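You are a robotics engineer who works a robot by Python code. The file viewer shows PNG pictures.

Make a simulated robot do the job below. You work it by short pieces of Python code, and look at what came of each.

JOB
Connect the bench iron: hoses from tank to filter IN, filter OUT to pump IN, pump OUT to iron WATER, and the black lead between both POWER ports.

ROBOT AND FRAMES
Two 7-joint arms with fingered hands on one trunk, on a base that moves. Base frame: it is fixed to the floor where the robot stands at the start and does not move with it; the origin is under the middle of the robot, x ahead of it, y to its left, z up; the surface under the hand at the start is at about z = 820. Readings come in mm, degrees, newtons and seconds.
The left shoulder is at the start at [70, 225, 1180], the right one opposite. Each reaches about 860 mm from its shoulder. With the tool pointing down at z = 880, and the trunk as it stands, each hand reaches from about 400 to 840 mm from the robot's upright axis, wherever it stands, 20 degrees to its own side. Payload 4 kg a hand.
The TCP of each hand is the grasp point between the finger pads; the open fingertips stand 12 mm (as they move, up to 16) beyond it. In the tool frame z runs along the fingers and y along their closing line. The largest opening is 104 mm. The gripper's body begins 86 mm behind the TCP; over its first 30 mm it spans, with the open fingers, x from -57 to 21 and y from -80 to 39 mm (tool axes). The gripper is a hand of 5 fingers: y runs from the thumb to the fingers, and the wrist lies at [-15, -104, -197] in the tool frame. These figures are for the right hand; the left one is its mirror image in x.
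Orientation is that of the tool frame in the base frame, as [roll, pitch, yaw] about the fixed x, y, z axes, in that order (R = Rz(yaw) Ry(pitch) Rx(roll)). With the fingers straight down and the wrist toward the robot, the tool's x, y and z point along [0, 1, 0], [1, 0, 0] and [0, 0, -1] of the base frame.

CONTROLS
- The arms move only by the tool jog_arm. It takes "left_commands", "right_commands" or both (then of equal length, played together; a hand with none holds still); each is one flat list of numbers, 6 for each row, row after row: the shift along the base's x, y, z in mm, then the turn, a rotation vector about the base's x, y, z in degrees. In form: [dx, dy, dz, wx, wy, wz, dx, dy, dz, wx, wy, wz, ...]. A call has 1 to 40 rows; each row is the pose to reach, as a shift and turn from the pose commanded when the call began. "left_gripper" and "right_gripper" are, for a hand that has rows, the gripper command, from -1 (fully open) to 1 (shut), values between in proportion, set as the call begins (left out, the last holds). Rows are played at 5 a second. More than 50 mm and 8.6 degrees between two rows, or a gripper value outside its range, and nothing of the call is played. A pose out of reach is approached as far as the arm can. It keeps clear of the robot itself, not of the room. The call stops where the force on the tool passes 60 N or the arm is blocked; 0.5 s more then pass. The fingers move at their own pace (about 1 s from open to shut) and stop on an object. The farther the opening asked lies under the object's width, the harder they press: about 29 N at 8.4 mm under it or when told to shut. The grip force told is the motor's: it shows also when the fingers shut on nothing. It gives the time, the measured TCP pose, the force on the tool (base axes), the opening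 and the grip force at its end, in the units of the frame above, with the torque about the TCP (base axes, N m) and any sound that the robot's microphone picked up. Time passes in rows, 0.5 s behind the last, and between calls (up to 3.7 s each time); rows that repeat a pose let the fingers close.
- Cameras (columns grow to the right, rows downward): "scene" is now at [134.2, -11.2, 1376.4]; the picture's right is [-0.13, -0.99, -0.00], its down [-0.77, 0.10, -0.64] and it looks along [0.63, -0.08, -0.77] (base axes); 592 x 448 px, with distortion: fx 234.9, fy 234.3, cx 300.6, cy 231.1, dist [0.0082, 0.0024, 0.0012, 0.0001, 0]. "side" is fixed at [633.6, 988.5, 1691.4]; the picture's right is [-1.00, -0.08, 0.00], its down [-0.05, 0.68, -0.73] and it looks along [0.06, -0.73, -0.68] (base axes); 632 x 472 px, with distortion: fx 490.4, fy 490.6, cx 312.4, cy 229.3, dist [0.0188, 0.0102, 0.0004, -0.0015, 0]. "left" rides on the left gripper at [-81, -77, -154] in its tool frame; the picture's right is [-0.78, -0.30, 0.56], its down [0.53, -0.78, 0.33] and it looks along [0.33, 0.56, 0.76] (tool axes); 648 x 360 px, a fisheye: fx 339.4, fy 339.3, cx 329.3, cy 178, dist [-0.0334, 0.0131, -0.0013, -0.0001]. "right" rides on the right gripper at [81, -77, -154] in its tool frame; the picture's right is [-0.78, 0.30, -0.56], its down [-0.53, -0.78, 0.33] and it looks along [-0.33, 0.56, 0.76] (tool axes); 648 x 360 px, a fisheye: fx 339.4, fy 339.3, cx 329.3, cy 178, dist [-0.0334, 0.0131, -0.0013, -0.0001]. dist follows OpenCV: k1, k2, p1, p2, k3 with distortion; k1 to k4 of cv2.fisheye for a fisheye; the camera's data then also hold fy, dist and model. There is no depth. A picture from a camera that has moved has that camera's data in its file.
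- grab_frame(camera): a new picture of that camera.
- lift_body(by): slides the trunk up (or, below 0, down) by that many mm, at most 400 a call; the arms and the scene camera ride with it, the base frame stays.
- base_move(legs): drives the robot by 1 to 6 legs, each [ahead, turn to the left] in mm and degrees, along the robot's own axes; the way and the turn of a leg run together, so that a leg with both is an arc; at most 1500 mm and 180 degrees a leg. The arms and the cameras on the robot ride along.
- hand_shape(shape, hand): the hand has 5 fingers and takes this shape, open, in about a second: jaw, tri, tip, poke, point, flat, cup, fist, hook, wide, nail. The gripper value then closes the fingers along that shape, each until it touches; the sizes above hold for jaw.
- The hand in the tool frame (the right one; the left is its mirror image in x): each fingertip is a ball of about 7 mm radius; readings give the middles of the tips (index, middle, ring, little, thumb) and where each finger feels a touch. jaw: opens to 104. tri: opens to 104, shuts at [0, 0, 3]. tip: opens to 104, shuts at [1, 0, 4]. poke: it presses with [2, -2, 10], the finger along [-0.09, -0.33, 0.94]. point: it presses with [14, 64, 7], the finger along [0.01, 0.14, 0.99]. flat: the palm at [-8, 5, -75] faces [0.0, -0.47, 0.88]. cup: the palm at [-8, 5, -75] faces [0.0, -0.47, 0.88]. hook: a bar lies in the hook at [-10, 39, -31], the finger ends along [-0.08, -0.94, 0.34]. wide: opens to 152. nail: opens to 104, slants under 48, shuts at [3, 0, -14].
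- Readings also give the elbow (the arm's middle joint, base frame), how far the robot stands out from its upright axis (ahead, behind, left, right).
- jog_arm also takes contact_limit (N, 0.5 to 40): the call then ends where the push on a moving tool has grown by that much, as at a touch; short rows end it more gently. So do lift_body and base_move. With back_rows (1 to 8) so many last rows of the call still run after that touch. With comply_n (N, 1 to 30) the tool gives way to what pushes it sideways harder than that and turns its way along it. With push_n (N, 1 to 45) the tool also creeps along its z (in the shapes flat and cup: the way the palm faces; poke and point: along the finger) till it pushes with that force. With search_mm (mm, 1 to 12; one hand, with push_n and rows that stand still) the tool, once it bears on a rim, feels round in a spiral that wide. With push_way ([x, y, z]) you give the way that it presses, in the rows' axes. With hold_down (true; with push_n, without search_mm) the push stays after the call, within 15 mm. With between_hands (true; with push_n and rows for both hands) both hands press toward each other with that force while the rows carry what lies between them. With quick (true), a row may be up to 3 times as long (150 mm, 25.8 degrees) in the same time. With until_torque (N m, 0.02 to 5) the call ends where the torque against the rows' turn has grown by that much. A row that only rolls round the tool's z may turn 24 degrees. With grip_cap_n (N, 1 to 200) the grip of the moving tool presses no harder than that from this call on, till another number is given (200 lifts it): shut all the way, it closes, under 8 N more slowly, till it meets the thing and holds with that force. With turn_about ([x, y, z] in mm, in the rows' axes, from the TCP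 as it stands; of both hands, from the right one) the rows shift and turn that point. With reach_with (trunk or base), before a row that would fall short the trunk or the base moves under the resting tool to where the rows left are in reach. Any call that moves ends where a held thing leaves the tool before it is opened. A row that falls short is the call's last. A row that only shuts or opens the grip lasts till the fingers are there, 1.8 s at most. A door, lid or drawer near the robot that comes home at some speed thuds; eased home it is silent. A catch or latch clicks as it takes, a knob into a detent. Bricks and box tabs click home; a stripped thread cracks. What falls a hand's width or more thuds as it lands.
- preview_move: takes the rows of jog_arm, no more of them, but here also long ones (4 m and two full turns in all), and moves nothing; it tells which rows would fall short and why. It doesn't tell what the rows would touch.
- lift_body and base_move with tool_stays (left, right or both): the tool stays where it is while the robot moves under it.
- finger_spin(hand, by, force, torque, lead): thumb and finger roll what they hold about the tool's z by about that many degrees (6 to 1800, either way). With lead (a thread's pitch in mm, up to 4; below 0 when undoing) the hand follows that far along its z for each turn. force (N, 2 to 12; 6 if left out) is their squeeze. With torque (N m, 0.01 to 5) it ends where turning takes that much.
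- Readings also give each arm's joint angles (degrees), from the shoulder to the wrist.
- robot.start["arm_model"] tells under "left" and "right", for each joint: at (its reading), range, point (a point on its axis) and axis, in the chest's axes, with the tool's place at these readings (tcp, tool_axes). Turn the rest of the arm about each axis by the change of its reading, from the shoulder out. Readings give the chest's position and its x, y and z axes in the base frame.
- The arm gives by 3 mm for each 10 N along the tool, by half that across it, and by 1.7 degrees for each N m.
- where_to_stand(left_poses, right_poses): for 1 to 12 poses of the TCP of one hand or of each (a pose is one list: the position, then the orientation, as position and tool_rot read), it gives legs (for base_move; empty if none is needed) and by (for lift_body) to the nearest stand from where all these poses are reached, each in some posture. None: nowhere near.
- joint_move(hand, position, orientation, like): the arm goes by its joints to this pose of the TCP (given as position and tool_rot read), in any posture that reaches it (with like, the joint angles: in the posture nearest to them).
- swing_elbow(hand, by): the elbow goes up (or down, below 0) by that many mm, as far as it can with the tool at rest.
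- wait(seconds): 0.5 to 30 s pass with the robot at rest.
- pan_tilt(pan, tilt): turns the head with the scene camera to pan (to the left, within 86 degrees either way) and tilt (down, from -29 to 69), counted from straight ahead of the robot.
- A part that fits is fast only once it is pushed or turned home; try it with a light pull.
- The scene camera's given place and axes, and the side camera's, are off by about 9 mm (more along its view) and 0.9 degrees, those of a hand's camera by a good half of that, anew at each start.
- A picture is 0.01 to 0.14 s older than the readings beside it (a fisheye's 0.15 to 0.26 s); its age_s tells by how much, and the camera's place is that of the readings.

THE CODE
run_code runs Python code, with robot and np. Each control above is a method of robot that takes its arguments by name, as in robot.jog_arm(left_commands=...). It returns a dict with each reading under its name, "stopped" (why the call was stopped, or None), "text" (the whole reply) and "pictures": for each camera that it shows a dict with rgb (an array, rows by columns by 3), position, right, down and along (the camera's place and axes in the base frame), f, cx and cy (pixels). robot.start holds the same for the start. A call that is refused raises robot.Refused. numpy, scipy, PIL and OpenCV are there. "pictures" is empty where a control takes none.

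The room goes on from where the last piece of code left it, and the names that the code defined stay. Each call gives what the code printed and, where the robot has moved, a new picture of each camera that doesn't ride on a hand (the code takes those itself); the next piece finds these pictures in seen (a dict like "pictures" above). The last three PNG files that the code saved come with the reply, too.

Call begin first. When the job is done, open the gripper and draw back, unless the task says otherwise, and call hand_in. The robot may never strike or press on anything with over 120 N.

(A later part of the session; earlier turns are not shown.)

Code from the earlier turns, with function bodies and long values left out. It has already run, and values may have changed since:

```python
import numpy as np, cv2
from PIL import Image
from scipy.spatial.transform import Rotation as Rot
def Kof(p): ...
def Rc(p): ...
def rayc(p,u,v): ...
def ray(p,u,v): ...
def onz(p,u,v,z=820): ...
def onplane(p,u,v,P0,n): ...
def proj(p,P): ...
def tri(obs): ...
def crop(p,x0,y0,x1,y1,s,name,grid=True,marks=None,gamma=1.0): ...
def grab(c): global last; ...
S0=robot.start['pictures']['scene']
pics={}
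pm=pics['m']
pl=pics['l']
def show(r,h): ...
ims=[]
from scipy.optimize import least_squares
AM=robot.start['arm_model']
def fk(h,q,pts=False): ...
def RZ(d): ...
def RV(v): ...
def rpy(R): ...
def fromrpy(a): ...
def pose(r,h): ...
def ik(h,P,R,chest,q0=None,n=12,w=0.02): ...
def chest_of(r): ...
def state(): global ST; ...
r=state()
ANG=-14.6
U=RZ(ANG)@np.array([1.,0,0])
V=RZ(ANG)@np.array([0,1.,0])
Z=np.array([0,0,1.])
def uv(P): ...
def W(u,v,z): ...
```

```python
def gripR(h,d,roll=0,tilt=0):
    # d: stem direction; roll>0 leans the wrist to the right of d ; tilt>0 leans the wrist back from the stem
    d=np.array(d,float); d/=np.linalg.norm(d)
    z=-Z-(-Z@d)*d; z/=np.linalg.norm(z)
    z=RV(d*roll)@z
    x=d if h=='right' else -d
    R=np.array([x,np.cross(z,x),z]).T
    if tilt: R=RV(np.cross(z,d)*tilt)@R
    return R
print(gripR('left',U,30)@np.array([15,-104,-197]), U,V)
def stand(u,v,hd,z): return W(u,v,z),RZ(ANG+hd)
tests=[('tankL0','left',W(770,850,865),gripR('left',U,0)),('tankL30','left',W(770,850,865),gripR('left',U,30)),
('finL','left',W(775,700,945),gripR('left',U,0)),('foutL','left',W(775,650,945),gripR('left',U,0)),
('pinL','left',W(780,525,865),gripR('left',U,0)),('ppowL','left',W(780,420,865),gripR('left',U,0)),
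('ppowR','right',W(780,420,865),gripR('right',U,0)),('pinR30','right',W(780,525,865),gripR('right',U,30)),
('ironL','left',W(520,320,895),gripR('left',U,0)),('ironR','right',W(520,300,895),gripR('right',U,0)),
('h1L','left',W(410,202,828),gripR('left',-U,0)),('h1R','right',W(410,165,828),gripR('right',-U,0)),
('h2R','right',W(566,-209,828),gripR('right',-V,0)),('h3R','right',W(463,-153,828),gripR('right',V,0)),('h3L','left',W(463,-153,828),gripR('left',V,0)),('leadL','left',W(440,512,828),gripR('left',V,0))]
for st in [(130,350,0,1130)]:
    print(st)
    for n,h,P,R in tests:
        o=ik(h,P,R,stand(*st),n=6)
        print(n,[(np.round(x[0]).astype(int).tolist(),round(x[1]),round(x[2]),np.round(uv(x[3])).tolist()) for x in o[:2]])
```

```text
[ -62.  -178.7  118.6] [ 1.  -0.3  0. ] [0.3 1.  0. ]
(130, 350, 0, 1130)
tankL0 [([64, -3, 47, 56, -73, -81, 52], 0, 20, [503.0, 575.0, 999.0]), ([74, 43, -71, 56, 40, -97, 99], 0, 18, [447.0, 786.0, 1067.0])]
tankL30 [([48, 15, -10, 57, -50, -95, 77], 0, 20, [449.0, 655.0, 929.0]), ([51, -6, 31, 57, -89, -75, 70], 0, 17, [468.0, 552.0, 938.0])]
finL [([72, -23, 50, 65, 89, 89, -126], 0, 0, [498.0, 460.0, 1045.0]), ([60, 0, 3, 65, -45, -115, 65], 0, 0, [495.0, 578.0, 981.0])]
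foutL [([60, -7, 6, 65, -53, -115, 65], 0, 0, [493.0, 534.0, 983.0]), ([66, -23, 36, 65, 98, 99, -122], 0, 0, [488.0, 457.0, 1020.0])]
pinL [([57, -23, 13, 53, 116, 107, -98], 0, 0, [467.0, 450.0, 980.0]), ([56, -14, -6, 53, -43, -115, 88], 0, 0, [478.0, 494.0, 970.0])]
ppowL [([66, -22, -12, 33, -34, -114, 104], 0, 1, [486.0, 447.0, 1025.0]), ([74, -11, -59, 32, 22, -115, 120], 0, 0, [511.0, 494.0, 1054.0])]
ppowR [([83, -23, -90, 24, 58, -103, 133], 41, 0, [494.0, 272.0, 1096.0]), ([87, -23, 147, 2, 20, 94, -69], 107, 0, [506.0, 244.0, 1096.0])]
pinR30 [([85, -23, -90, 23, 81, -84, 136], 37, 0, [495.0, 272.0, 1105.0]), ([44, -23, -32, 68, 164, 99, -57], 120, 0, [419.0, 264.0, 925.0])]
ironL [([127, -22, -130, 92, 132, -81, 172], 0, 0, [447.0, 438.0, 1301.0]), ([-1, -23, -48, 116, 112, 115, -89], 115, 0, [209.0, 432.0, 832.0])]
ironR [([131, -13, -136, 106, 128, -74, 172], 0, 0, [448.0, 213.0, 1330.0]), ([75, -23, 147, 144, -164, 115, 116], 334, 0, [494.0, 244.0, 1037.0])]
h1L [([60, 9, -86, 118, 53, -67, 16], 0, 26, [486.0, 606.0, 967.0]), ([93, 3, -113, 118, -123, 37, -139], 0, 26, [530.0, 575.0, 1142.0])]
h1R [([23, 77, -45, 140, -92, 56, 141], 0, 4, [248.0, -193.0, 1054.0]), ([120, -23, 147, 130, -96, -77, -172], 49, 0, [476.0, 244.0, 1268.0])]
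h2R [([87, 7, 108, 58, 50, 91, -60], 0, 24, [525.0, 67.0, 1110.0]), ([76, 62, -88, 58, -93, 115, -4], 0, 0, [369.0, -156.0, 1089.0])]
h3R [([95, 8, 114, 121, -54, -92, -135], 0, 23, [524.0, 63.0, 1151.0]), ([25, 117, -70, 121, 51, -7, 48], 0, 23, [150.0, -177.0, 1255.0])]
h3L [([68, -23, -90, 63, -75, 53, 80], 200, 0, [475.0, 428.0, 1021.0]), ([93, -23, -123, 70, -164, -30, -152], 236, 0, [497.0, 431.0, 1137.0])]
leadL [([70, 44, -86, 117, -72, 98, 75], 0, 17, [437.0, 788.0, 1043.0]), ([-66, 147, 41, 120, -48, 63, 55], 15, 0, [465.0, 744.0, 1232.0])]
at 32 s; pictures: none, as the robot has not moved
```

```python
def state():
    global ST
    ST=robot.wait(seconds=0.5); return ST
def rows_to(P0,R0,P1,R1,step=35,astep=7,nmin=1):
    dv=np.array(P1)-P0; rv=Rot.from_matrix(R1@R0.T).as_rotvec(degrees=True)
    n=int(max(nmin,np.ceil(np.linalg.norm(dv)/step),np.ceil(np.linalg.norm(rv)/astep)))
    return [np.r_[dv*(i+1)/n,rv*(i+1)/n] for i in range(n)]
def flat(rows): return [float(x) for r in rows for x in r]
def brief(r,h):
    P,R=pose(r,h)
    print(h,'uvz',uv(P),'rpy',np.array(r[h+'_tool_rot']),'F(uvz)',uv(r[h+'_contact_force']),'w',r[h+'_gripper_width'],'gf',r[h+'_finger_force'],'elb',uv(r[h+'_elbow']).round(),'q',np.round(r[h+'_joint angles']).astype(int).tolist(),'chest z',r['chest position'][2],'stop',r['stopped'])
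def move(h,P=None,R=None,d=None,step=35,astep=7,grip=None,quiet=False,force=False,hold=0,**kw):
    global ST
    P0,R0=pose(ST,h)
    if P is None: P=P0+(np.array(d,float) if d is not None else 0)
    if R is None: R=R0
    rows=rows_to(P0,R0,P,R,step,astep)
    rows+= [rows[-1]]*hold
    assert len(rows)<=40,len(rows)
    a={h+'_commands':flat(rows)}
    if not force:
        pv=robot.preview_move(**a)
        if 'short' in pv['text'] and not ('no row' in pv['text'].lower() or 'none' in pv['text'].lower()):
            print('PREVIEW:',pv['text']); raise RuntimeError('preview short')
    if grip is not None: a[h+'_gripper']=grip
    ST=robot.jog_arm(**a,**kw)
    if not quiet or ST['stopped']: brief(ST,h)
    e=np.linalg.norm(pose(ST,h)[0]-P)
    if e>4 and not ST['stopped']: print('  off by',round(e,1))
    return ST
robot.hand_shape(shape='tri',hand='left'); robot.hand_shape(shape='tri',hand='right')
state()
P0,R0=pose(ST,'left')
rows=rows_to(P0,R0,np.array([470,160,930]),R0)
pv=robot.preview_move(left_commands=flat(rows)); print(pv)
rows=rows_to(P0,R0,np.array([1170,160,930]),R0)
pv=robot.preview_move(left_commands=flat(rows)); print(pv)
```

```text
{'stopped': None, 'text': 'every row is in reach\nleft fingertips at the last pose, as now bent (base frame): [[529.0, 151.0, 927.0], [529.0, 169.0, 926.0], [463.0, 185.0, 985.0], [462.0, 197.0, 991.0], [411.0, 160.0, 928.0]]', 'every row is in reach': '', 'left fingertips at the last pose, as now bent (base frame)': [[529.0, 151.0, 927.0], [529.0, 169.0, 926.0], [463.0, 185.0, 985.0], [462.0, 197.0, 991.0], [411.0, 160.0, 928.0]], 'pictures': {}}
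{'stopped': None, 'text': 'left hand would fall short: row 9, 10, 11, 12, 13, 14, 15, 16, 17, 18, 19, 20 (row 9: the arm is stretched; short by 13.0 mm and 0.0 degrees; no clear posture reaches the last pose from here; it does with the base 450.0 mm ahead and 0.0 to the left; with reach_with the robot looks for a place from which the rows are in reach)\nleft fingertips at the last pose, as now bent (base frame): [[1229.0, 151.0, 927.0], [1229.0, 169.0, 926.0], [1163.0, 185.0, 985.0], [1162.0, 197.0, 991.0], [1111.0, 160.0, 928.0]]', 'left hand would fall short': 'row 9, 10, 11, 12, 13, 14, 15, 16, 17, 18, 19, 20 (row 9: the arm is stretched; short by 13.0 mm and 0.0 degrees; no clear posture reaches the last pose from here; it does with the base 450.0 mm ahead and 0.0 to the left; with reach_with the robot looks for a place from which the rows are in reach)', 'left fingertips at the last pose, as now bent (base frame)': [[1229.0, 151.0, 927.0], [1229.0, 169.0, 926.0], [1163.0, 185.0, 985.0], [1162.0, 197.0, 991.0], [1111.0, 160.0, 928.0]], 'pictures': {}}
at 34 s; pictures: scene, side
```

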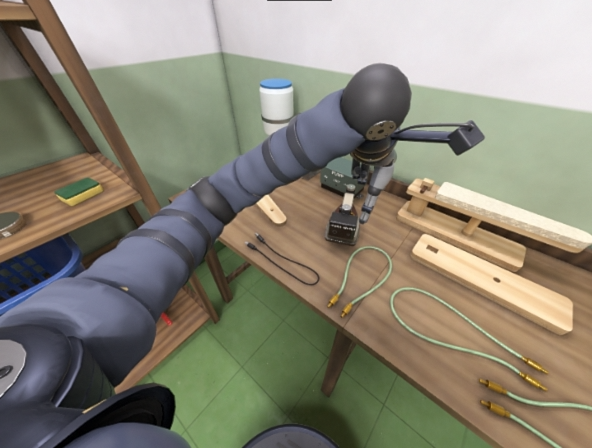

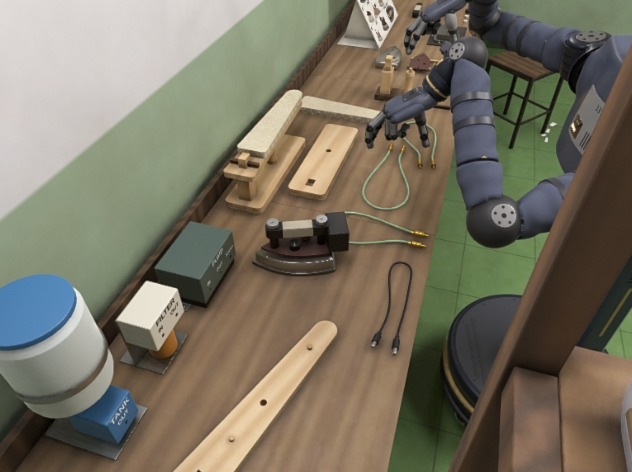

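```python
def move(h,P=None,R=None,d=None,step=35,astep=7,grip=None,quiet=False,force=False,hold=0,**kw):
    global ST
    P0,R0=pose(ST,h)
    if P is None: P=P0+(np.array(d,float) if d is not None else 0)
    if R is None: R=R0
    P=np.array(P,float)
    rows=rows_to(P0,R0,P,R,step,astep)
    rows+= [rows[-1]]*hold
    assert len(rows)<=40,len(rows)
    a={h+'_commands':flat(rows)}
    if not force:
        pv=robot.preview_move(**a)
        if 'every row is in reach' not in pv['text']:
            print('PREVIEW:',pv['text'].split('\n')[0]); raise RuntimeError('preview short')
    if grip is not None: a[h+'_gripper']=grip
    ST=robot.jog_arm(**a,**kw)
    if not quiet or ST['stopped']: brief(ST,h)
    e=np.linalg.norm(pose(ST,h)[0]-P)
    if e>4 and not ST['stopped']: print('  off by',round(e,1))
    return ST
SH={}
def shot(c,name=None,s=2,save=True):
    state(); p=dict(grab(c)); p['st']={k:v for k,v in ST.items() if k not in('pictures','text')}; p['cam']=c
    if name:
        SH[name]=p
        if save: crop(p,0,0,700,500,s,name+'.png')
    return p
move('left',[450,130,960]); shot('left','L1')
move('left',[450,120,870]); shot('left','L2')
```

```text
left uvz [403.9 239.9 959.7] rpy [179.9   0.   90.1] F(uvz) [ 0.5 -0.4 -0.3] w 102.0 gf 0.0 elb [ 176.  505. 1087.] q [66, 45, -70, 134, 42, -97, 78] chest z 1182.9 stop None
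left uvz [404.8 228.6 868.5] rpy [179.9   0.   90.1] F(uvz) [-1.   0.5 -0.4] w 102.0 gf 0.1 elb [ 165.  498. 1045.] q [58, 44, -79, 129, 28, -90, 81] chest z 1179.7 stop None
at 38 s; pictures: scene, side, L1.png, L2.png
```

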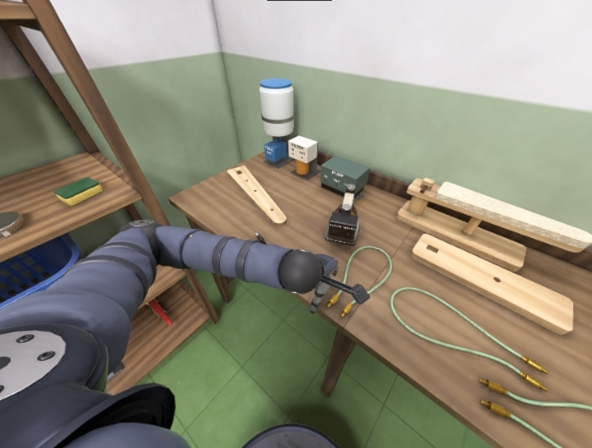

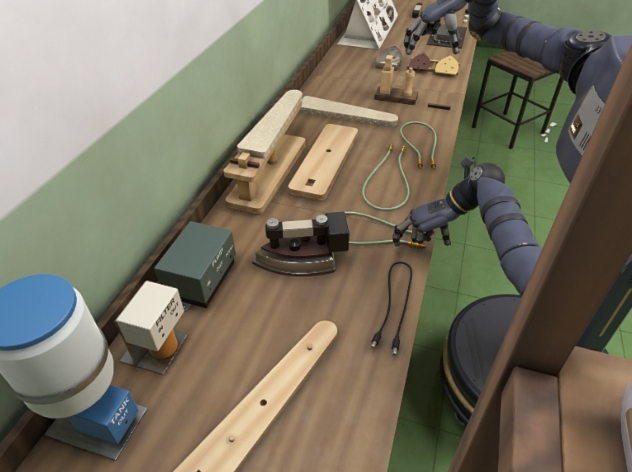

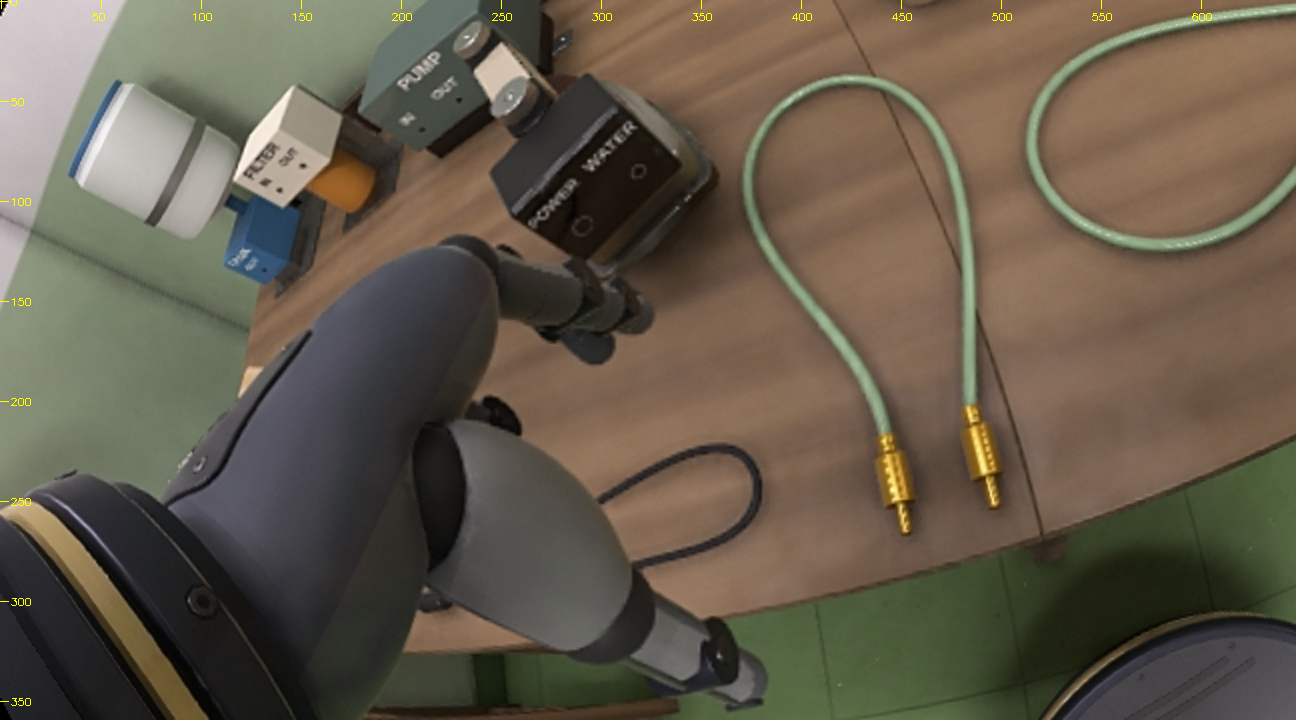

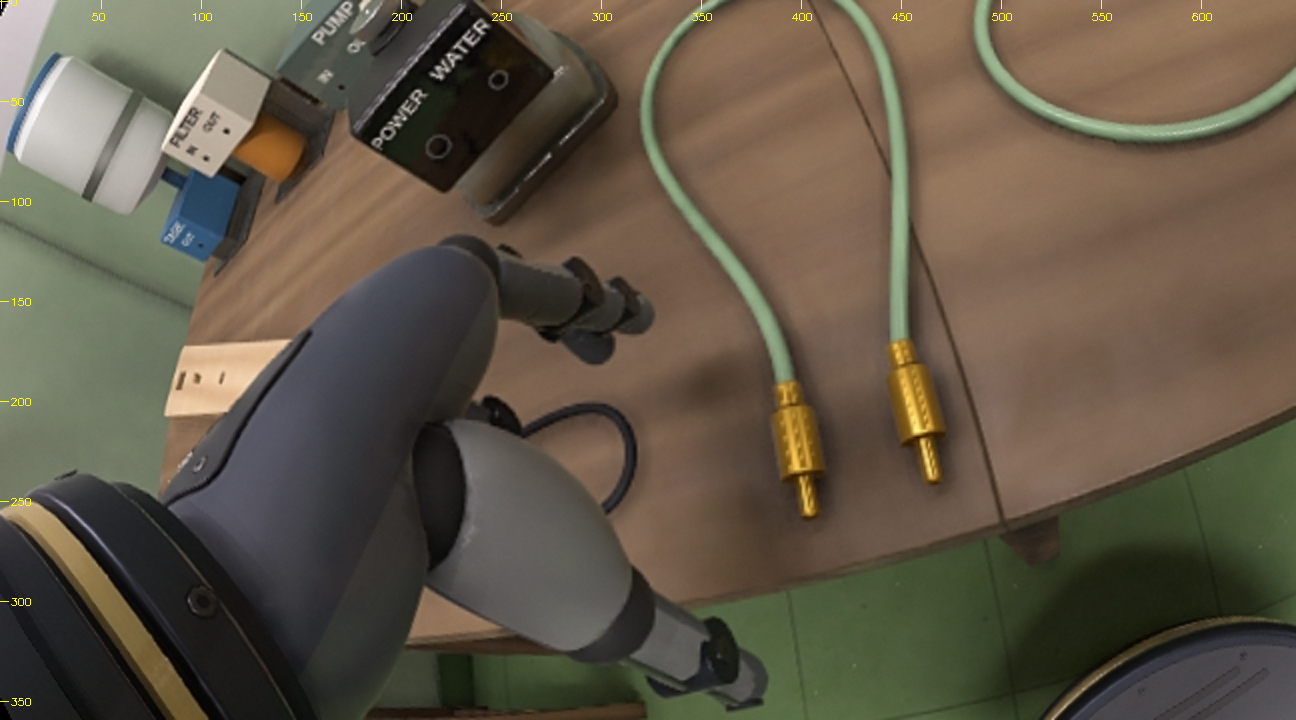

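```python
Rn=fromrpy([180,0,90])
views=[('L3',[480,150,930],RZ(-35)@Rn),('L4',[470,130,940],RZ(-80)@Rn),('L5',[470,110,950],RV([0,-25,0])@RZ(-30)@Rn),('L6',[490,140,960],RV([0,-30,0])@Rn),('L7',[470,130,930],RV([20,0,0])@RZ(10)@Rn),('L8',[480,170,930],RZ(35)@Rn)]
for n,P,R in views:
    try:
        move('left',P,R); shot('left',n,save=False)
    except RuntimeError as e: print(n,e)
def sheet(names,fn,cols=2):
    ims=[SH[n]['rgb'] for n in names if n in SH]
    while len(ims)%cols: ims.append(ims[0]*0)
    Image.fromarray(np.vstack([np.hstack(ims[i:i+cols]) for i in range(0,len(ims),cols)])).save(fn)
sheet([v[0] for v in views],'a.png')
crop(SH['L2'],370,150,490,270,8,'b.png')
```

```text
left uvz [425.1 265.3 930.8] rpy [-179.8    0.1   54.9] F(uvz) [-0.3  0.1 -0.1] w 102.0 gf 0.1 elb [ 118.  542. 1111.] q [67, 58, -74, 124, 59, -62, 33] chest z 1179.7 stop None
left uvz [423.3 245.9 941.2] rpy [179.8  -0.3   9.9] F(uvz) [0.  0.7 0.1] w 102.0 gf 0.0 elb [ 144.  531. 1113.] q [70, 53, -72, 110, 96, -62, -29] chest z 1182.2 stop None
left uvz [427.3 224.5 951.2] rpy [158.1 -12.5  62.4] F(uvz) [ 0.2  0.4 -0.2] w 102.0 gf 0.1 elb [ 116.  524. 1053.] q [52, 53, -70, 140, 14, -70, 52] chest z 1177.9 stop None
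left uvz [438.6 259.  958.7] rpy [149.9   0.4  89.8] F(uvz) [-0.1  0.1  0.5] w 102.0 gf 0.1 elb [ 115.  500. 1013.] q [43, 47, -66, 139, -6, -87, 74] chest z 1180.4 stop None
left uvz [422.1 246.2 930.2] rpy [175.9 -19.9 101.1] F(uvz) [0.5 0.4 0.4] w 102.0 gf 0.2 elb [ 253.  445. 1109.] q [75, 30, -88, 122, 36, -115, 86] chest z 1183.8 stop None
left uvz [420.4 284.4 930.3] rpy [-179.7    0.1  124.8] F(uvz) [ 0.4  1.  -0.1] w 102.0 gf 0.1 elb [ 210.  495. 1142.] q [82, 41, -91, 124, 48, -104, 114] chest z 1179.7 stop None
at 50 s; pictures: scene, side, a.png, b.png
```

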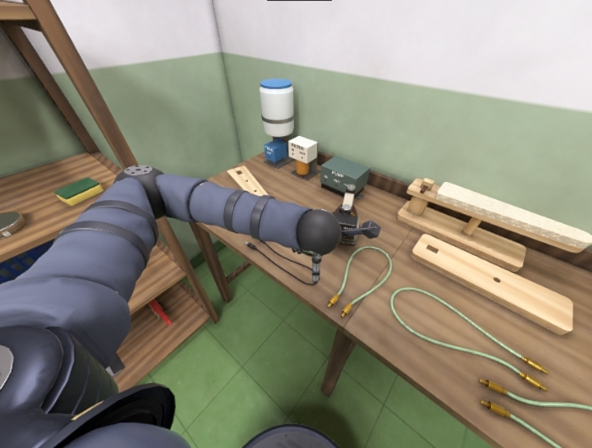

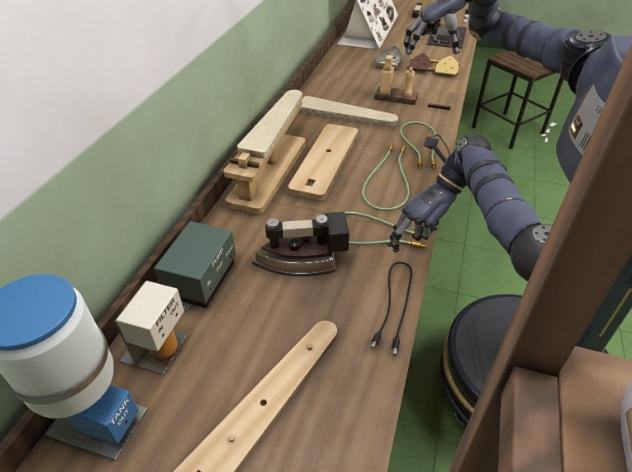

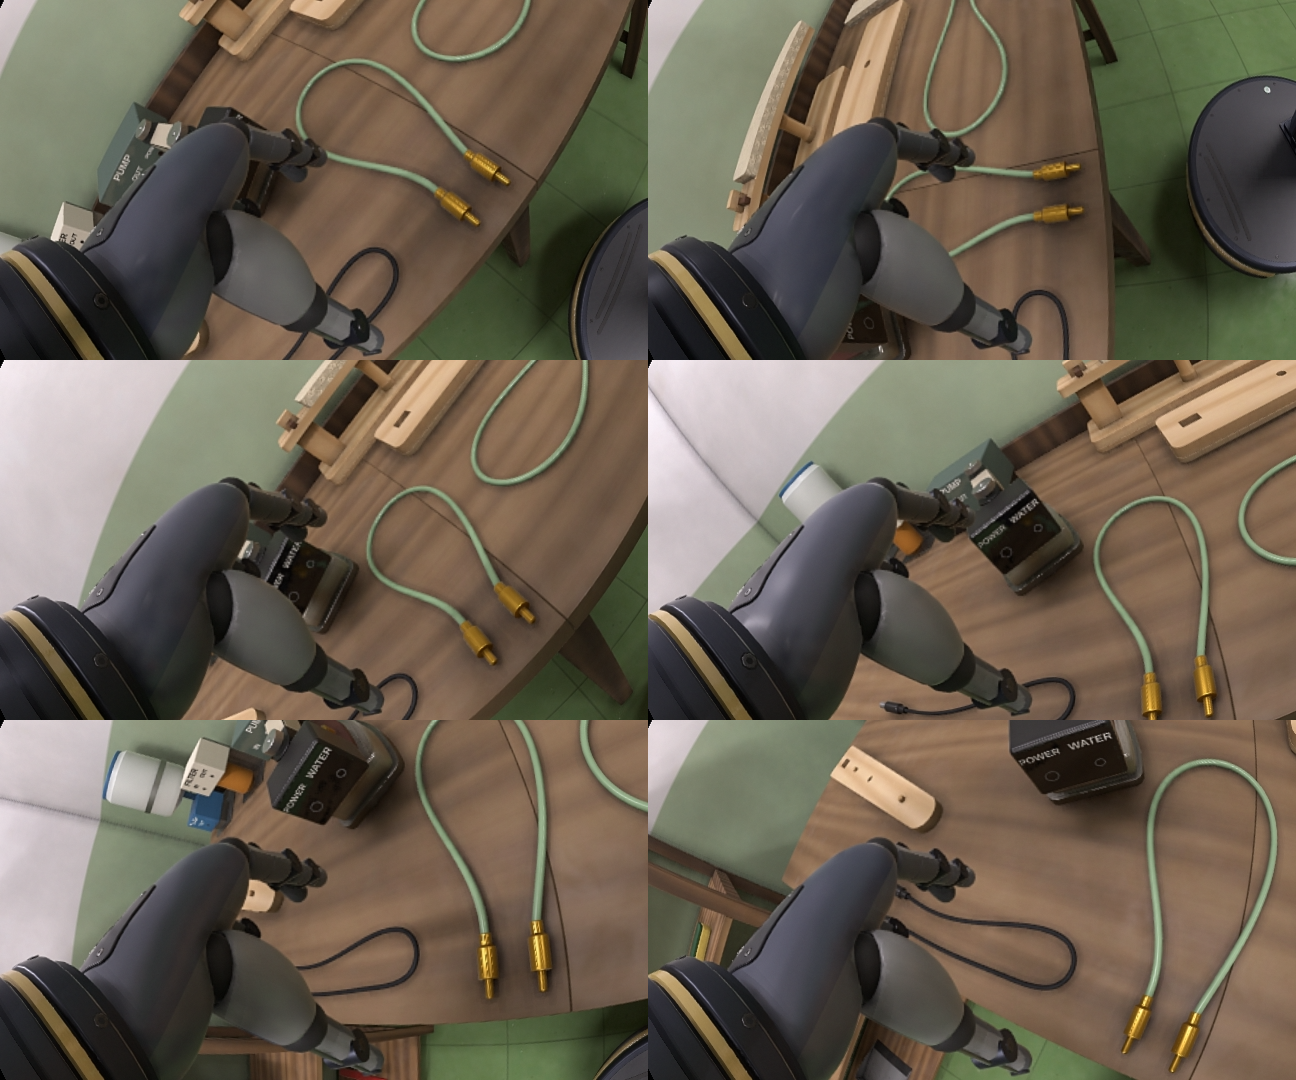

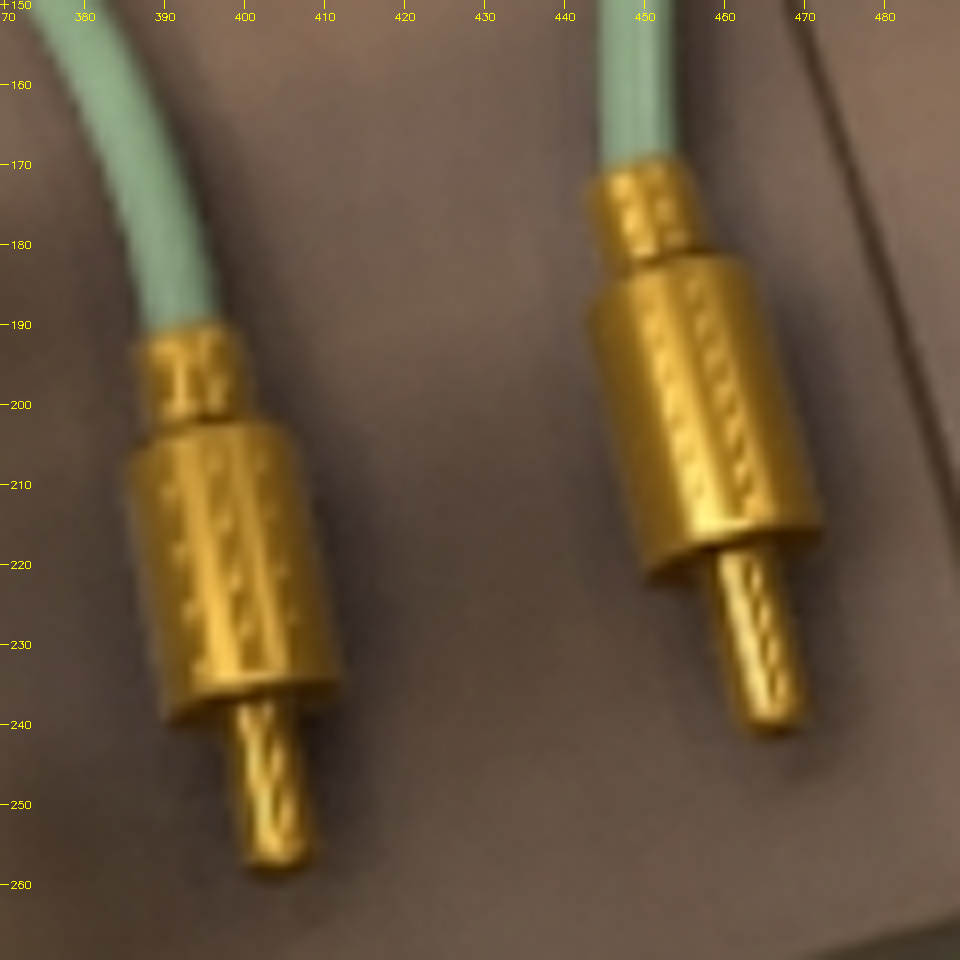

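```python
def handmask(cam):
    m=np.full((360,648),255,np.uint8)
    poly=np.array([[0,225],[70,225],[150,160],[215,110],[260,115],[335,135],[340,170],[370,215],[380,290],[395,330],[390,360],[0,360]])
    if cam=='right': poly=poly*[-1,1]+[658,0]; poly[[0,-1],0]=660
    cv2.fillPoly(m,[poly.astype(np.int32)],0); m[:20,:15]=0; m[:20,-15:]=0
    return m
sift=cv2.SIFT_create(nfeatures=3000,contrastThreshold=0.015)
def feats(p):
    if 'kp' not in p:
        g=cv2.cvtColor(p['rgb'],cv2.COLOR_RGB2GRAY); g=cv2.resize(g,None,fx=2,fy=2,interpolation=cv2.INTER_CUBIC)
        k,d=sift.detectAndCompute(g,cv2.resize(handmask(p['cam']),None,fx=2,fy=2,interpolation=cv2.INTER_NEAREST))
        pts=(np.array([x.pt for x in k])-0.25+0.5)/2-0.5
        n=cv2.fisheye.undistortPoints(pts.reshape(-1,1,2),Kof(p),np.array(p['dist']))[:,0]
        n=np.c_[n,np.ones(len(n))]; n/=np.linalg.norm(n,axis=1)[:,None]
        p['kp']=(pts,n,d,np.array([x.size for x in k])/2)
    return p['kp']
def matches(names,thr=0.03):
    M=[]; bf=cv2.BFMatcher()
    for i,a in enumerate(names):
        for b in names[i+1:]:
            pa,pb=SH[a],SH[b]; fa,fb=feats(pa),feats(pb)
            if np.linalg.norm(pa['position']-pb['position'])<15: continue
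            mm=[m for m,n in bf.knnMatch(fa[2],fb[2],k=2) if m.distance<0.75*n.distance]
            if not mm: continue
            ia=np.array([m.queryIdx for m in mm]); ib=np.array([m.trainIdx for m in mm])
            da=fa[1][ia]@Rc(pa).T; db=fb[1][ib]@Rc(pb).T; t=pb['position']-pa['position']
            e=epi(da,db,t)
            ok=(np.abs(e)<thr)&(fa[3][ia]<14)
            if ok.sum(): M.append((a,b,fa[1][ia[ok]],fb[1][ib[ok]]))
    return M
def epi(da,db,t):
    t=t/np.linalg.norm(t); na=np.cross(t,da); nb=np.cross(t,db)
    return np.sum(na*db,1)/np.sqrt((np.sum(na*na,1)+np.sum(nb*nb,1))/2+1e-9)
def campose(p,x):
    R=Rc(p); return p['position']+R@x[:3], R@Rot.from_rotvec(x[3:6],degrees=True).as_matrix()
def calib(names):
    M=matches(names); print('matches',sum(len(m[2]) for m in M))
    def f(x):
        out=[]
        C={n:campose(SH[n],x) for n in names}
        for a,b,na,nb in M: out.append(339*epi(na@C[a][1].T,nb@C[b][1].T,C[b][0]-C[a][0]))
        return np.r_[np.concatenate(out),x[:3]/5,x[3:]/0.5]
    s=least_squares(f,np.zeros(6),loss='cauchy',f_scale=0.7)
    print('x',np.round(s.x,2).tolist(),'med before',np.median(np.abs(f(np.zeros(6)))),'after',np.median(np.abs(s.fun)))
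    print('sd',np.sqrt(np.diag(np.linalg.inv(s.jac.T@s.jac))).round(2).tolist())
    return s.x
CAL={}
LN=['L1','L2','L3','L4','L5','L6','L7','L8']
CAL['left']=calib(LN)
for n in LN:
    p=SH[n]; P,R=pose(p['st'],'left'); print(n,R.T@(p['position']-P), np.round(R.T@Rc(p)[:,2],3).tolist())
```

```text
matches 1093
x [-4.27, -2.15, -4.48, -0.05, 1.08, 0.44] med before 1.0458127375688206 after 0.663028999432779
sd [0.5, 0.38, 0.33, 0.06, 0.09, 0.05]
L1 [ -81.7  -76.8 -154.9] [0.333, 0.554, 0.763]
L2 [ -82.7  -77.9 -154.7] [0.332, 0.554, 0.763]
L3 [ -80.7  -77.8 -154.4] [0.336, 0.556, 0.76]
L4 [ -83.8  -75.3 -153.6] [0.336, 0.557, 0.76]
L5 [ -82.5  -79.3 -153.8] [0.334, 0.558, 0.759]
L6 [ -81.8  -77.4 -154.3] [0.337, 0.555, 0.761]
L7 [ -81.7  -78.5 -156.3] [0.333, 0.554, 0.763]
L8 [ -82.3  -78.3 -153.4] [0.334, 0.557, 0.76]
at 50 s; pictures: none, as the robot has not moved
```

```python
NOM={'left':(np.array([-82.1,-77.6,-154.4]),None),'right':(np.array([82.1,-77.6,-154.4]),None)}
Rs=[Rot.from_matrix(pose(SH[n]['st'],'left')[1].T@Rc(SH[n])) for n in LN]
Rl=Rot.concatenate(Rs).mean().as_matrix(); print(np.round(Rl,3).tolist())
Mx=np.diag([-1,1,1.])
NOM={'left':(np.array([-82.1,-77.6,-154.4]),Rl),'right':(np.array([82.1,-77.6,-154.4]),Mx@Rl@Mx)}
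def nominal(p):
    h=p['cam']; P,R=pose(p['st'],h); c=P+R@NOM[h][0]; Rr=R@NOM[h][1]
    Rm=Rot.from_matrix(np.array([Rr,Rc(p)])).mean().as_matrix()
    return (c+p['position'])/2,Rm
def app(c,R,x): return c+R@x[:3], R@Rot.from_rotvec(x[3:6],degrees=True).as_matrix()
def calib(names,x0=None,fixed=False,extra=[],verbose=True):
    M=matches(names); 
    N={n:nominal(SH[n]) for n in names}
    cams=sorted(set(SH[n]['cam'] for n in names)); nc=len(cams)
    x00=np.concatenate([CAL.get(c,np.zeros(6)) for c in cams])
    def poses(x): return {n:app(*N[n],x[6*cams.index(SH[n]['cam']):][:6]+x[6*nc+6*i:][:6]) for i,n in enumerate(names)}
    def f(x):
        C=poses(x)
        e=np.concatenate([339*epi(na@C[a][1].T,nb@C[b][1].T,C[b][0]-C[a][0]) for a,b,na,nb in M])/0.5
        e=np.sign(e)*np.sqrt(np.log1p(e*e))*0.7
        pr=(x[:6*nc]-x00)/np.tile([.1,.1,.1,.01,.01,.01],nc) if fixed else x[:6*nc]/np.tile([5,5,5,.5,.5,.5],nc)
        return np.r_[e,pr,x[6*nc:]/np.tile([.5,.5,.5,.1,.1,.1],len(names))]
    s=least_squares(f,np.r_[x00,np.zeros(6*len(names))],max_nfev=40)
    C=poses(s.x)
    e=np.concatenate([339*epi(na@C[a][1].T,nb@C[b][1].T,C[b][0]-C[a][0]) for a,b,na,nb in M])
    if verbose: print('n',len(e),'x',np.round(s.x[:6*nc],2).tolist(),'med',np.median(np.abs(e)).round(2),'sd',np.sqrt(np.diag(np.linalg.inv(s.jac.T@s.jac)))[:6*nc].round(2).tolist(),'view rms',s.x[6*nc:].reshape(-1,6).std(0).round(2).tolist())
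    for n in names: SH[n]['ba']=C[n]
    return {c:s.x[6*i:6*i+6] for i,c in enumerate(cams)}
def C(n):
    p=SH[n] if isinstance(n,str) else n
    if p['cam'] not in('left','right'): return p
    c,R=p['ba'] if 'ba' in p else app(*nominal(p),CAL.get(p['cam'],np.zeros(6)))
    q=dict(p); q.update(position=c,right=R[:,0],down=R[:,1],along=R[:,2]); return q
CAL.update(calib(LN))
def gold(p):
    im=p['rgb'].astype(float); r,g,b=im[...,0],im[...,1],im[...,2]
    return ((r-b)/(r+b+20)>0.42)&(g>0.55*r)
for n in ['L1','L3','L4','L5','L7','L8']:
    pass
def tiles(items,fn,s=6,w=30,gamma=1.0,cols=4):
    T=[]
    for n,P in items:
        p=C(n); u,v=(proj(p,P)[0] if len(P)==3 else P)
        x0=int(np.clip(round(u)-w,0,p['rgb'].shape[1]-2*w)); y0=int(np.clip(round(v)-w,0,p['rgb'].shape[0]-2*w))
        c=crop(p,x0,y0,x0+2*w,y0+2*w,s,None,marks=[(u,v)],gamma=gamma)
        cv2.putText(c,'%s %.1f %.1f'%(n,u,v),(40,c.shape[0]-8),0,.45,(0,255,255),1); T.append(c)
    while len(T)%cols: T.append(T[0]*0)
    Image.fromarray(np.vstack([np.hstack(T[i:i+cols]) for i in range(0,len(T),cols)])).save(fn)
ipw,e=tri([(C('L1'),291,112.5),(C('L2'),219,73),(C('L8'),403,56),(C('L7'),316.5,87)]); print(uv(ipw),e)
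iwa,e=tri([(C('L1'),319,85.5),(C('L2'),249,39),(C('L8'),448,51),(C('L7'),341.5,53.5)]); print(uv(iwa),e)
t1,e=tri([(C('L1'),452.7,266),(C('L2'),404.3,258.5),(C('L7'),489.5,278),(C('L4'),435,210)]); print(uv(t1),e)
tiles([(n,P) for P in (ipw,iwa) for n in ['L1','L2','L6','L8']]+[(n,t1) for n in ['L1','L2','L4','L7']],'a.png',gamma=.6,w=25)
```

```text
[[-0.776, 0.535, 0.334], [-0.296, -0.777, 0.556], [0.557, 0.332, 0.761]]
n 1093 x [-1.72, -2.38, -2.35, -0.34, 0.34, 0.09] med 0.4 sd [0.72, 0.64, 1.18, 0.12, 0.11, 0.12] view rms [0.34, 0.16, 0.12, 0.04, 0.03, 0.03]
[568.8 308.9 897.9] [0.3 0.4 0.4 0.3]
[577.4 268.1 902.5] [1.9 1.3 4.7 2.5]
[394.4 200.3 827.2] [0.5 0.3 0.  0.3]
at 50 s; pictures: a.png
```

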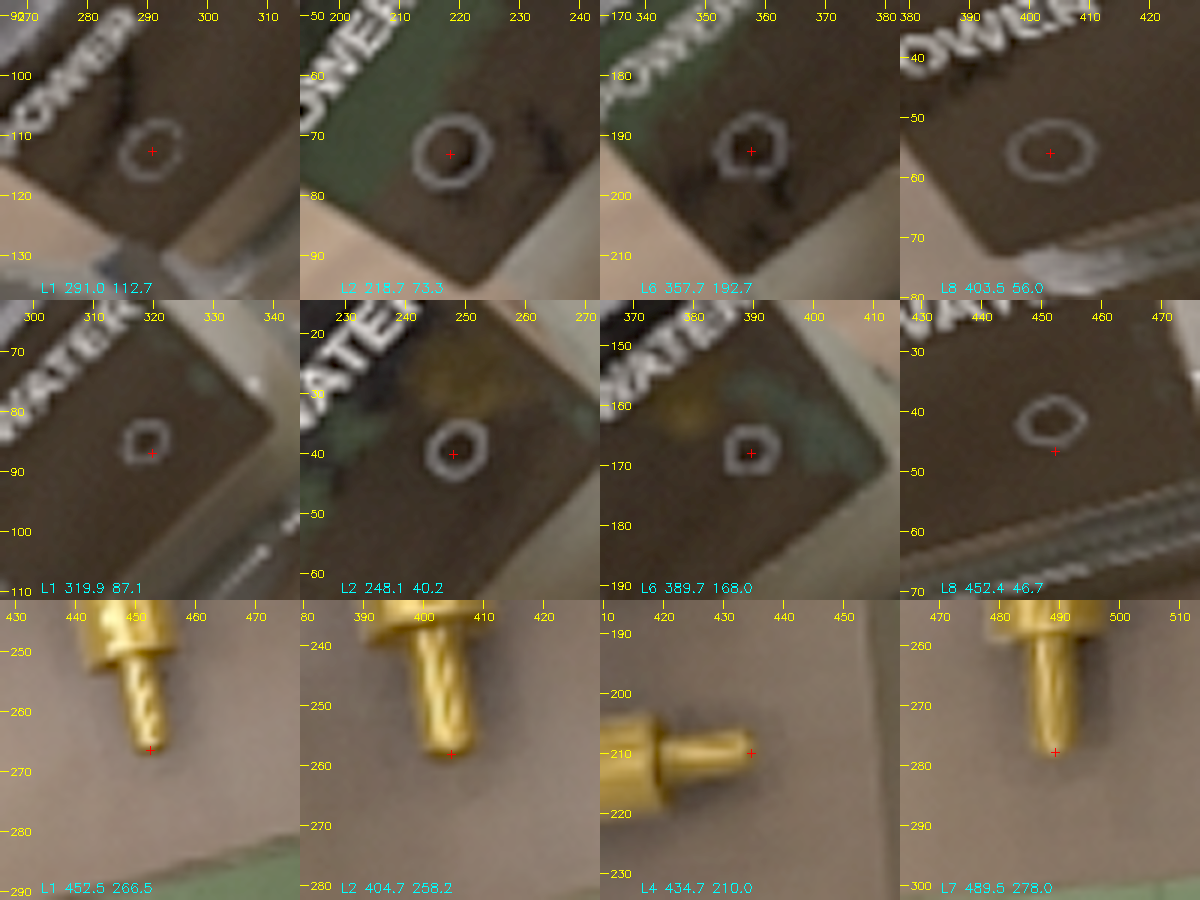

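```python
iwa,e=tri([(C('L1'),318.8,85.3),(C('L2'),248.7,39.3),(C('L8'),451.8,41.7),(C('L6'),389.7,167.5)]); print('iwa',uv(iwa),e)
d=uv(ipw)-uv(iwa); print('iron face angle',np.degrees(np.arctan2(-d[0],d[1])),np.linalg.norm(d))
p=C('L2')
for n,q in dict(tip=(404.3,258),bfl=(390.5,239.5),bfr=(412,234.5),brl=(385.3,207),brr=(405.8,202.8),fr=(392.5,190.5),tipB=(466.2,241),bflB=(450,222),bfrB=(472,216),brlB=(443,188),brrB=(462.5,182),frB=(449.3,170),sl=(399,250),sr=(408,249)).items(): print(n,uv(onz(p,*q,827)))
D1=seen['side']
for n,a,b in [('tank',(132.5,135),(125.5,421.5)),('fin',(140,96),(162.5,334.7)),('fout',(152,83),(176,314)),('pin',(211.5,64.5),(209.5,288)),('pout',(229,49.5),(220,271.3))]:
    X,e=tri([(C('L1'),*a),(D1,*b)]); print(n,uv(X),e)
print('ppow',uv(onplane(D1,230,256,X,U)))
for n,q in dict(tankcylL=(97,119),tankcylbot=(118,97)).items(): pass
crop(SH['L1'],20,0,300,170,5,'a.png')
```

```text
iwa [585.1 271.7 898.6] [0.2 0.1 0.2 0.2]
iron face angle 23.639179859769477 40.56228451726172
tip [394.6 200.6 827. ]
bfl [408.9 207.9 827. ]
bfr [408.2 192.8 827. ]
brl [431.9 207.8 827. ]
brr [430.2 193.  827. ]
fr [441.7 200.6 827. ]
tipB [394.4 159.7 827. ]
bflB [408.8 167.  827. ]
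bfrB [408.2 152.6 827. ]
brlB [431.7 166.3 827. ]
brrB [431.2 153.  827. ]
frB [442.  159.2 827. ]
sl [400.6 203.3 827. ]
sr [399.7 197.2 827. ]
tank [809.4 840.9 860.9] [7. 7.]
fin [810.8 695.7 920.3] [5.8 5.8]
fout [812.5 644.9 920.3] [6.4 6.4]
pin [814.3 522.1 860.8] [7. 7.]
pout [814.3 471.2 863. ] [7.4 7.4]
ppow [814.3 415.8 849.3]
at 50 s; pictures: a.png
```

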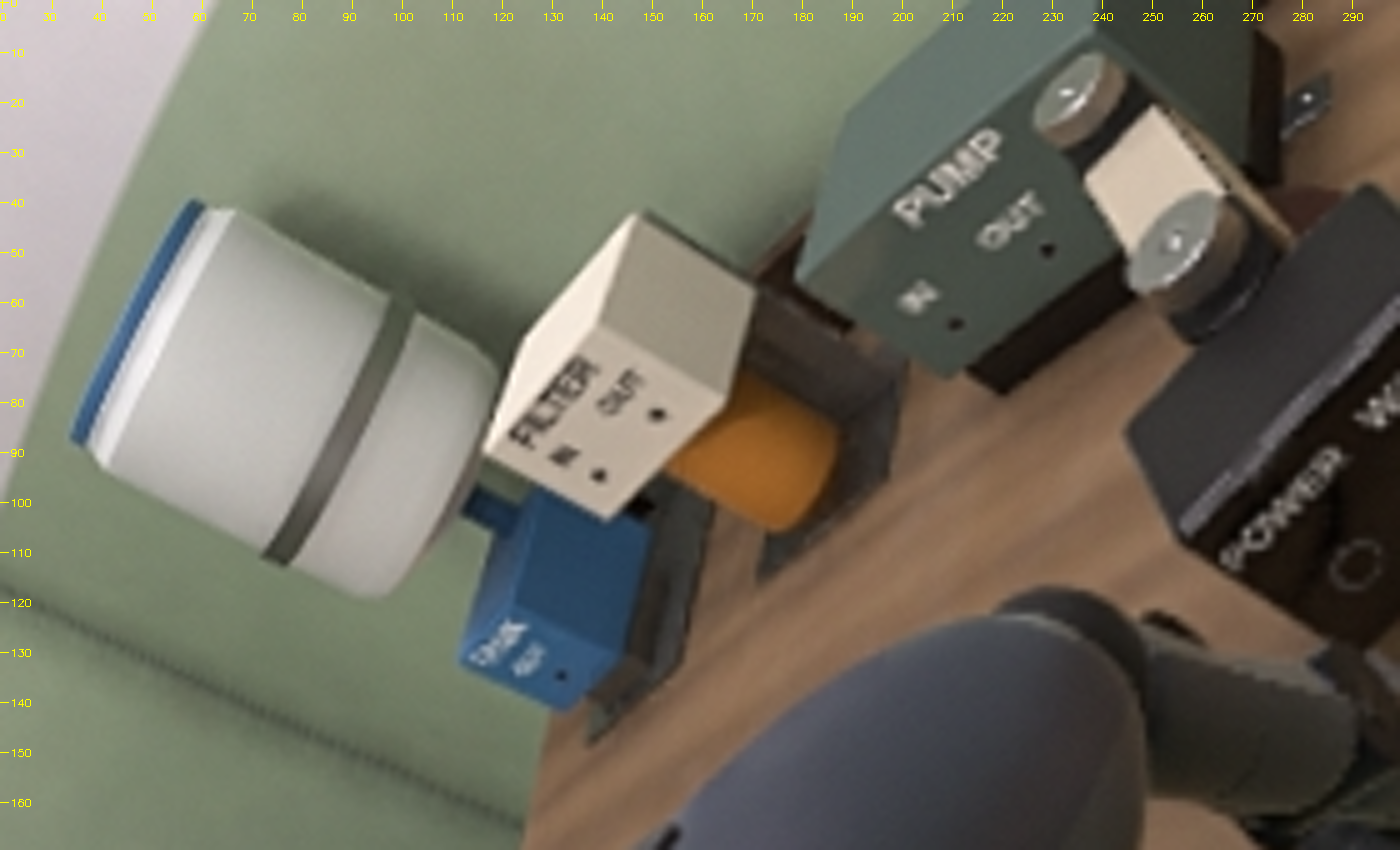

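```python
PORT=dict(tank=W(810,841,860),fin=W(811,696,920),fout=W(812,645,920),pin=W(814,522,860),pout=W(814,471,860),ppow=W(814,420,860),iwa=iwa,ipw=ipw)
DI=RZ(23.6)@U
R=gripR('left',U,0,35); print(uv(R@[15,-104,-197]),uv(R@[-81,-77,-154]))
def test(st,tests,n=6):
    print(st)
    for nm,h,P,R in tests:
        o=ik(h,P,R,stand(*st),n=n)
        print(nm,h,[(np.round(x[0]).astype(int).tolist(),round(x[1]),round(x[2]),np.round(uv(x[3])).tolist()) for x in o[:2]])
a=35
tests=[(k,'left',PORT[k]-18*U,gripR('left',U,0,a)) for k in ['tank','fin','fout','pin','pout']]
tests+=[(k+'-25','left',PORT[k]-18*U,gripR('left',U,-25,a)) for k in ['pin','pout','ppow']]
tests+=[(k,'right',PORT[k]-18*U,gripR('right',U,0,a)) for k in ['pout','ppow']]
tests+=[(k,h,PORT[k]-18*DI,gripR(h,DI,0,a)) for k in ['iwa'] for h in ['left','right']]
test((100,330,0,1180),tests)
test((0,200,0,1180),tests[-2:])
```

```text
[-125.3 -104.   152.8] [-22.  -77.  172.6]
(100, 330, 0, 1180)
tank left [([39, 10, 19, 67, -29, -64, 81], 0, 33, [387.0, 621.0, 940.0]), ([46, -2, 41, 67, -44, -56, 68], 0, 21, [417.0, 559.0, 961.0])]
fin left [([39, 9, -5, 82, -27, -88, 96], 0, 27, [388.0, 607.0, 938.0]), ([38, 2, 4, 82, 145, 84, -90], 0, 19, [390.0, 570.0, 934.0])]
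fout left [([39, 1, -4, 82, -35, -89, 96], 0, 24, [391.0, 562.0, 935.0]), ([83, 37, -99, 82, -142, 87, -26], 0, 22, [442.0, 740.0, 1146.0])]
pin left [([39, -2, -23, 71, -34, -92, 117], 0, 21, [393.0, 535.0, 937.0]), ([36, -14, -5, 71, -52, -83, 107], 0, 9, [375.0, 471.0, 935.0])]
pout left [([40, -12, -18, 65, -45, -90, 117], 0, 11, [389.0, 479.0, 945.0]), ([38, -23, 0, 65, 119, 80, -70], 0, 0, [372.0, 426.0, 952.0])]
pin-25 left [([75, 31, -90, 78, -134, 75, -16], 0, 30, [453.0, 706.0, 1103.0]), ([38, 2, -14, 78, -11, -91, 119], 0, 24, [389.0, 563.0, 933.0])]
pout-25 left [([79, 24, -97, 75, -130, 75, -10], 0, 34, [473.0, 670.0, 1117.0]), ([41, 2, -24, 75, -7, -92, 128], 0, 23, [400.0, 558.0, 943.0])]
ppow-25 left [([83, 16, -104, 71, -125, 74, -5], 0, 39, [490.0, 625.0, 1135.0]), ([42, -5, -25, 71, -13, -92, 130], 0, 18, [404.0, 519.0, 949.0])]
pout right [([71, -23, -90, 34, 28, -86, 161], 59, 0, [450.0, 252.0, 1084.0]), ([55, -23, -56, 42, 164, 89, -32], 69, 0, [419.0, 249.0, 1017.0])]
ppow right [([71, -23, -90, 29, 28, -88, 159], 32, 0, [450.0, 252.0, 1085.0]), ([57, -23, -53, 38, 164, 91, -33], 40, 0, [425.0, 249.0, 1027.0])]
iwa left [([15, -23, -49, 89, 120, 115, -38], 79, 0, [259.0, 412.0, 896.0]), ([89, -23, -114, 67, 86, -115, -147], 2, 0, [466.0, 409.0, 1166.0])]
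iwa right [([-1, -16, -34, 123, 125, 94, -94], 0, 7, [184.0, 209.0, 867.0]), ([-5, -23, -30, 123, -59, -87, 82], 0, 0, [162.0, 243.0, 880.0])]
(0, 200, 0, 1180)
iwa left [([31, -23, -26, 77, 120, 115, -49], 19, 0, [239.0, 288.0, 931.0]), ([-9, -23, 10, 112, -164, 34, -123], 261, 0, [44.0, 299.0, 875.0])]
iwa right [([87, -4, -109, 86, -133, 98, -6], 0, 17, [397.0, 17.0, 1155.0]), ([25, -23, -39, 86, -47, -98, 107], 0, 0, [211.0, 116.0, 916.0])]
at 50 s; pictures: none, as the robot has not moved
```

```python
def ortho(p,u0,u1,v0,v1,z=824,s=1.0,name=None,marks=None,gamma=1.0,gs=50):
    us=np.arange(u1,u0,-1/s); vs=np.arange(v1,v0,-1/s)
    UU,VV=np.meshgrid(us,vs,indexing='ij')
    P=UU.reshape(-1,1)*U+VV.reshape(-1,1)*V+z*Z
    q=proj(p,P).astype(np.float32).reshape(len(us),len(vs),2)
    behind=((P-p['position'])@np.array(p['along'])<10).reshape(len(us),len(vs)); q[behind]=-10
    im=cv2.remap(p['rgb'],q[...,0],q[...,1],cv2.INTER_CUBIC)
    if gamma!=1.0: im=(255*(im/255.)**gamma).astype(np.uint8)
    for u in range(int(np.ceil(u0/gs))*gs,int(u1),gs):
        y=int((u1-u)*s); cv2.line(im,(0,y),(8,y),(255,255,0),1); cv2.putText(im,str(u),(10,y+4),0,.35,(255,255,0),1)
        for v in range(int(np.ceil(v0/gs))*gs,int(v1),gs): cv2.circle(im,(int((v1-v)*s),y),1,(255,255,0),-1)
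    for v in range(int(np.ceil(v0/gs))*gs,int(v1),gs):
        x=int((v1-v)*s); cv2.line(im,(x,0),(x,8),(255,255,0),1); cv2.putText(im,str(v),(x-10,20),0,.35,(255,255,0),1)
    for m in (marks or []): cv2.drawMarker(im,(int((v1-m[1])*s),int((u1-m[0])*s)),(255,0,0),cv2.MARKER_CROSS,9,1)
    if name: Image.fromarray(im).save(name)
    return im
def plen(p,pts,z=824):
    P=np.array([onz(p,*q,z) for q in pts]); return np.linalg.norm(np.diff(P,axis=0),axis=1).sum()
print('h1',plen(C('L1'),[(442,217),(427,183),(400,146),(380,114),(373,88),(380,62),(399,46),(425,39),(450,47),(470,71),(481,108),(484,150),(485,203)]))
print('h2',plen(S0,[(391,245),(365,239),(340,232),(320,231),(304,234),(295,243),(296,255),(307,264),(325,267),(345,263),(368,257),(380,256),(393,257)]))
print('h3',plen(S0,[(390,274),(408,270),(421,260),(436,255),(453,256),(468,264),(474,276),(470,287),(456,292),(435,291),(412,289),(395,289)]))
print('lead',plen(S0,[(148,255),(170,260),(190,260),(208,258),(219,259),(224,264),(221,271),(211,274),(185,273),(160,269),(141,266)]))
ortho(seen['scene'],330,980,-300,1000,name='a.png')
ortho(seen['side'],330,980,-500,1000,name='b.png')
```

```text
h1 514.436500635273
h2 634.4249848726611
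h3 512.3688494774586
lead 472.0067355551537
at 50 s; pictures: a.png, b.png
```

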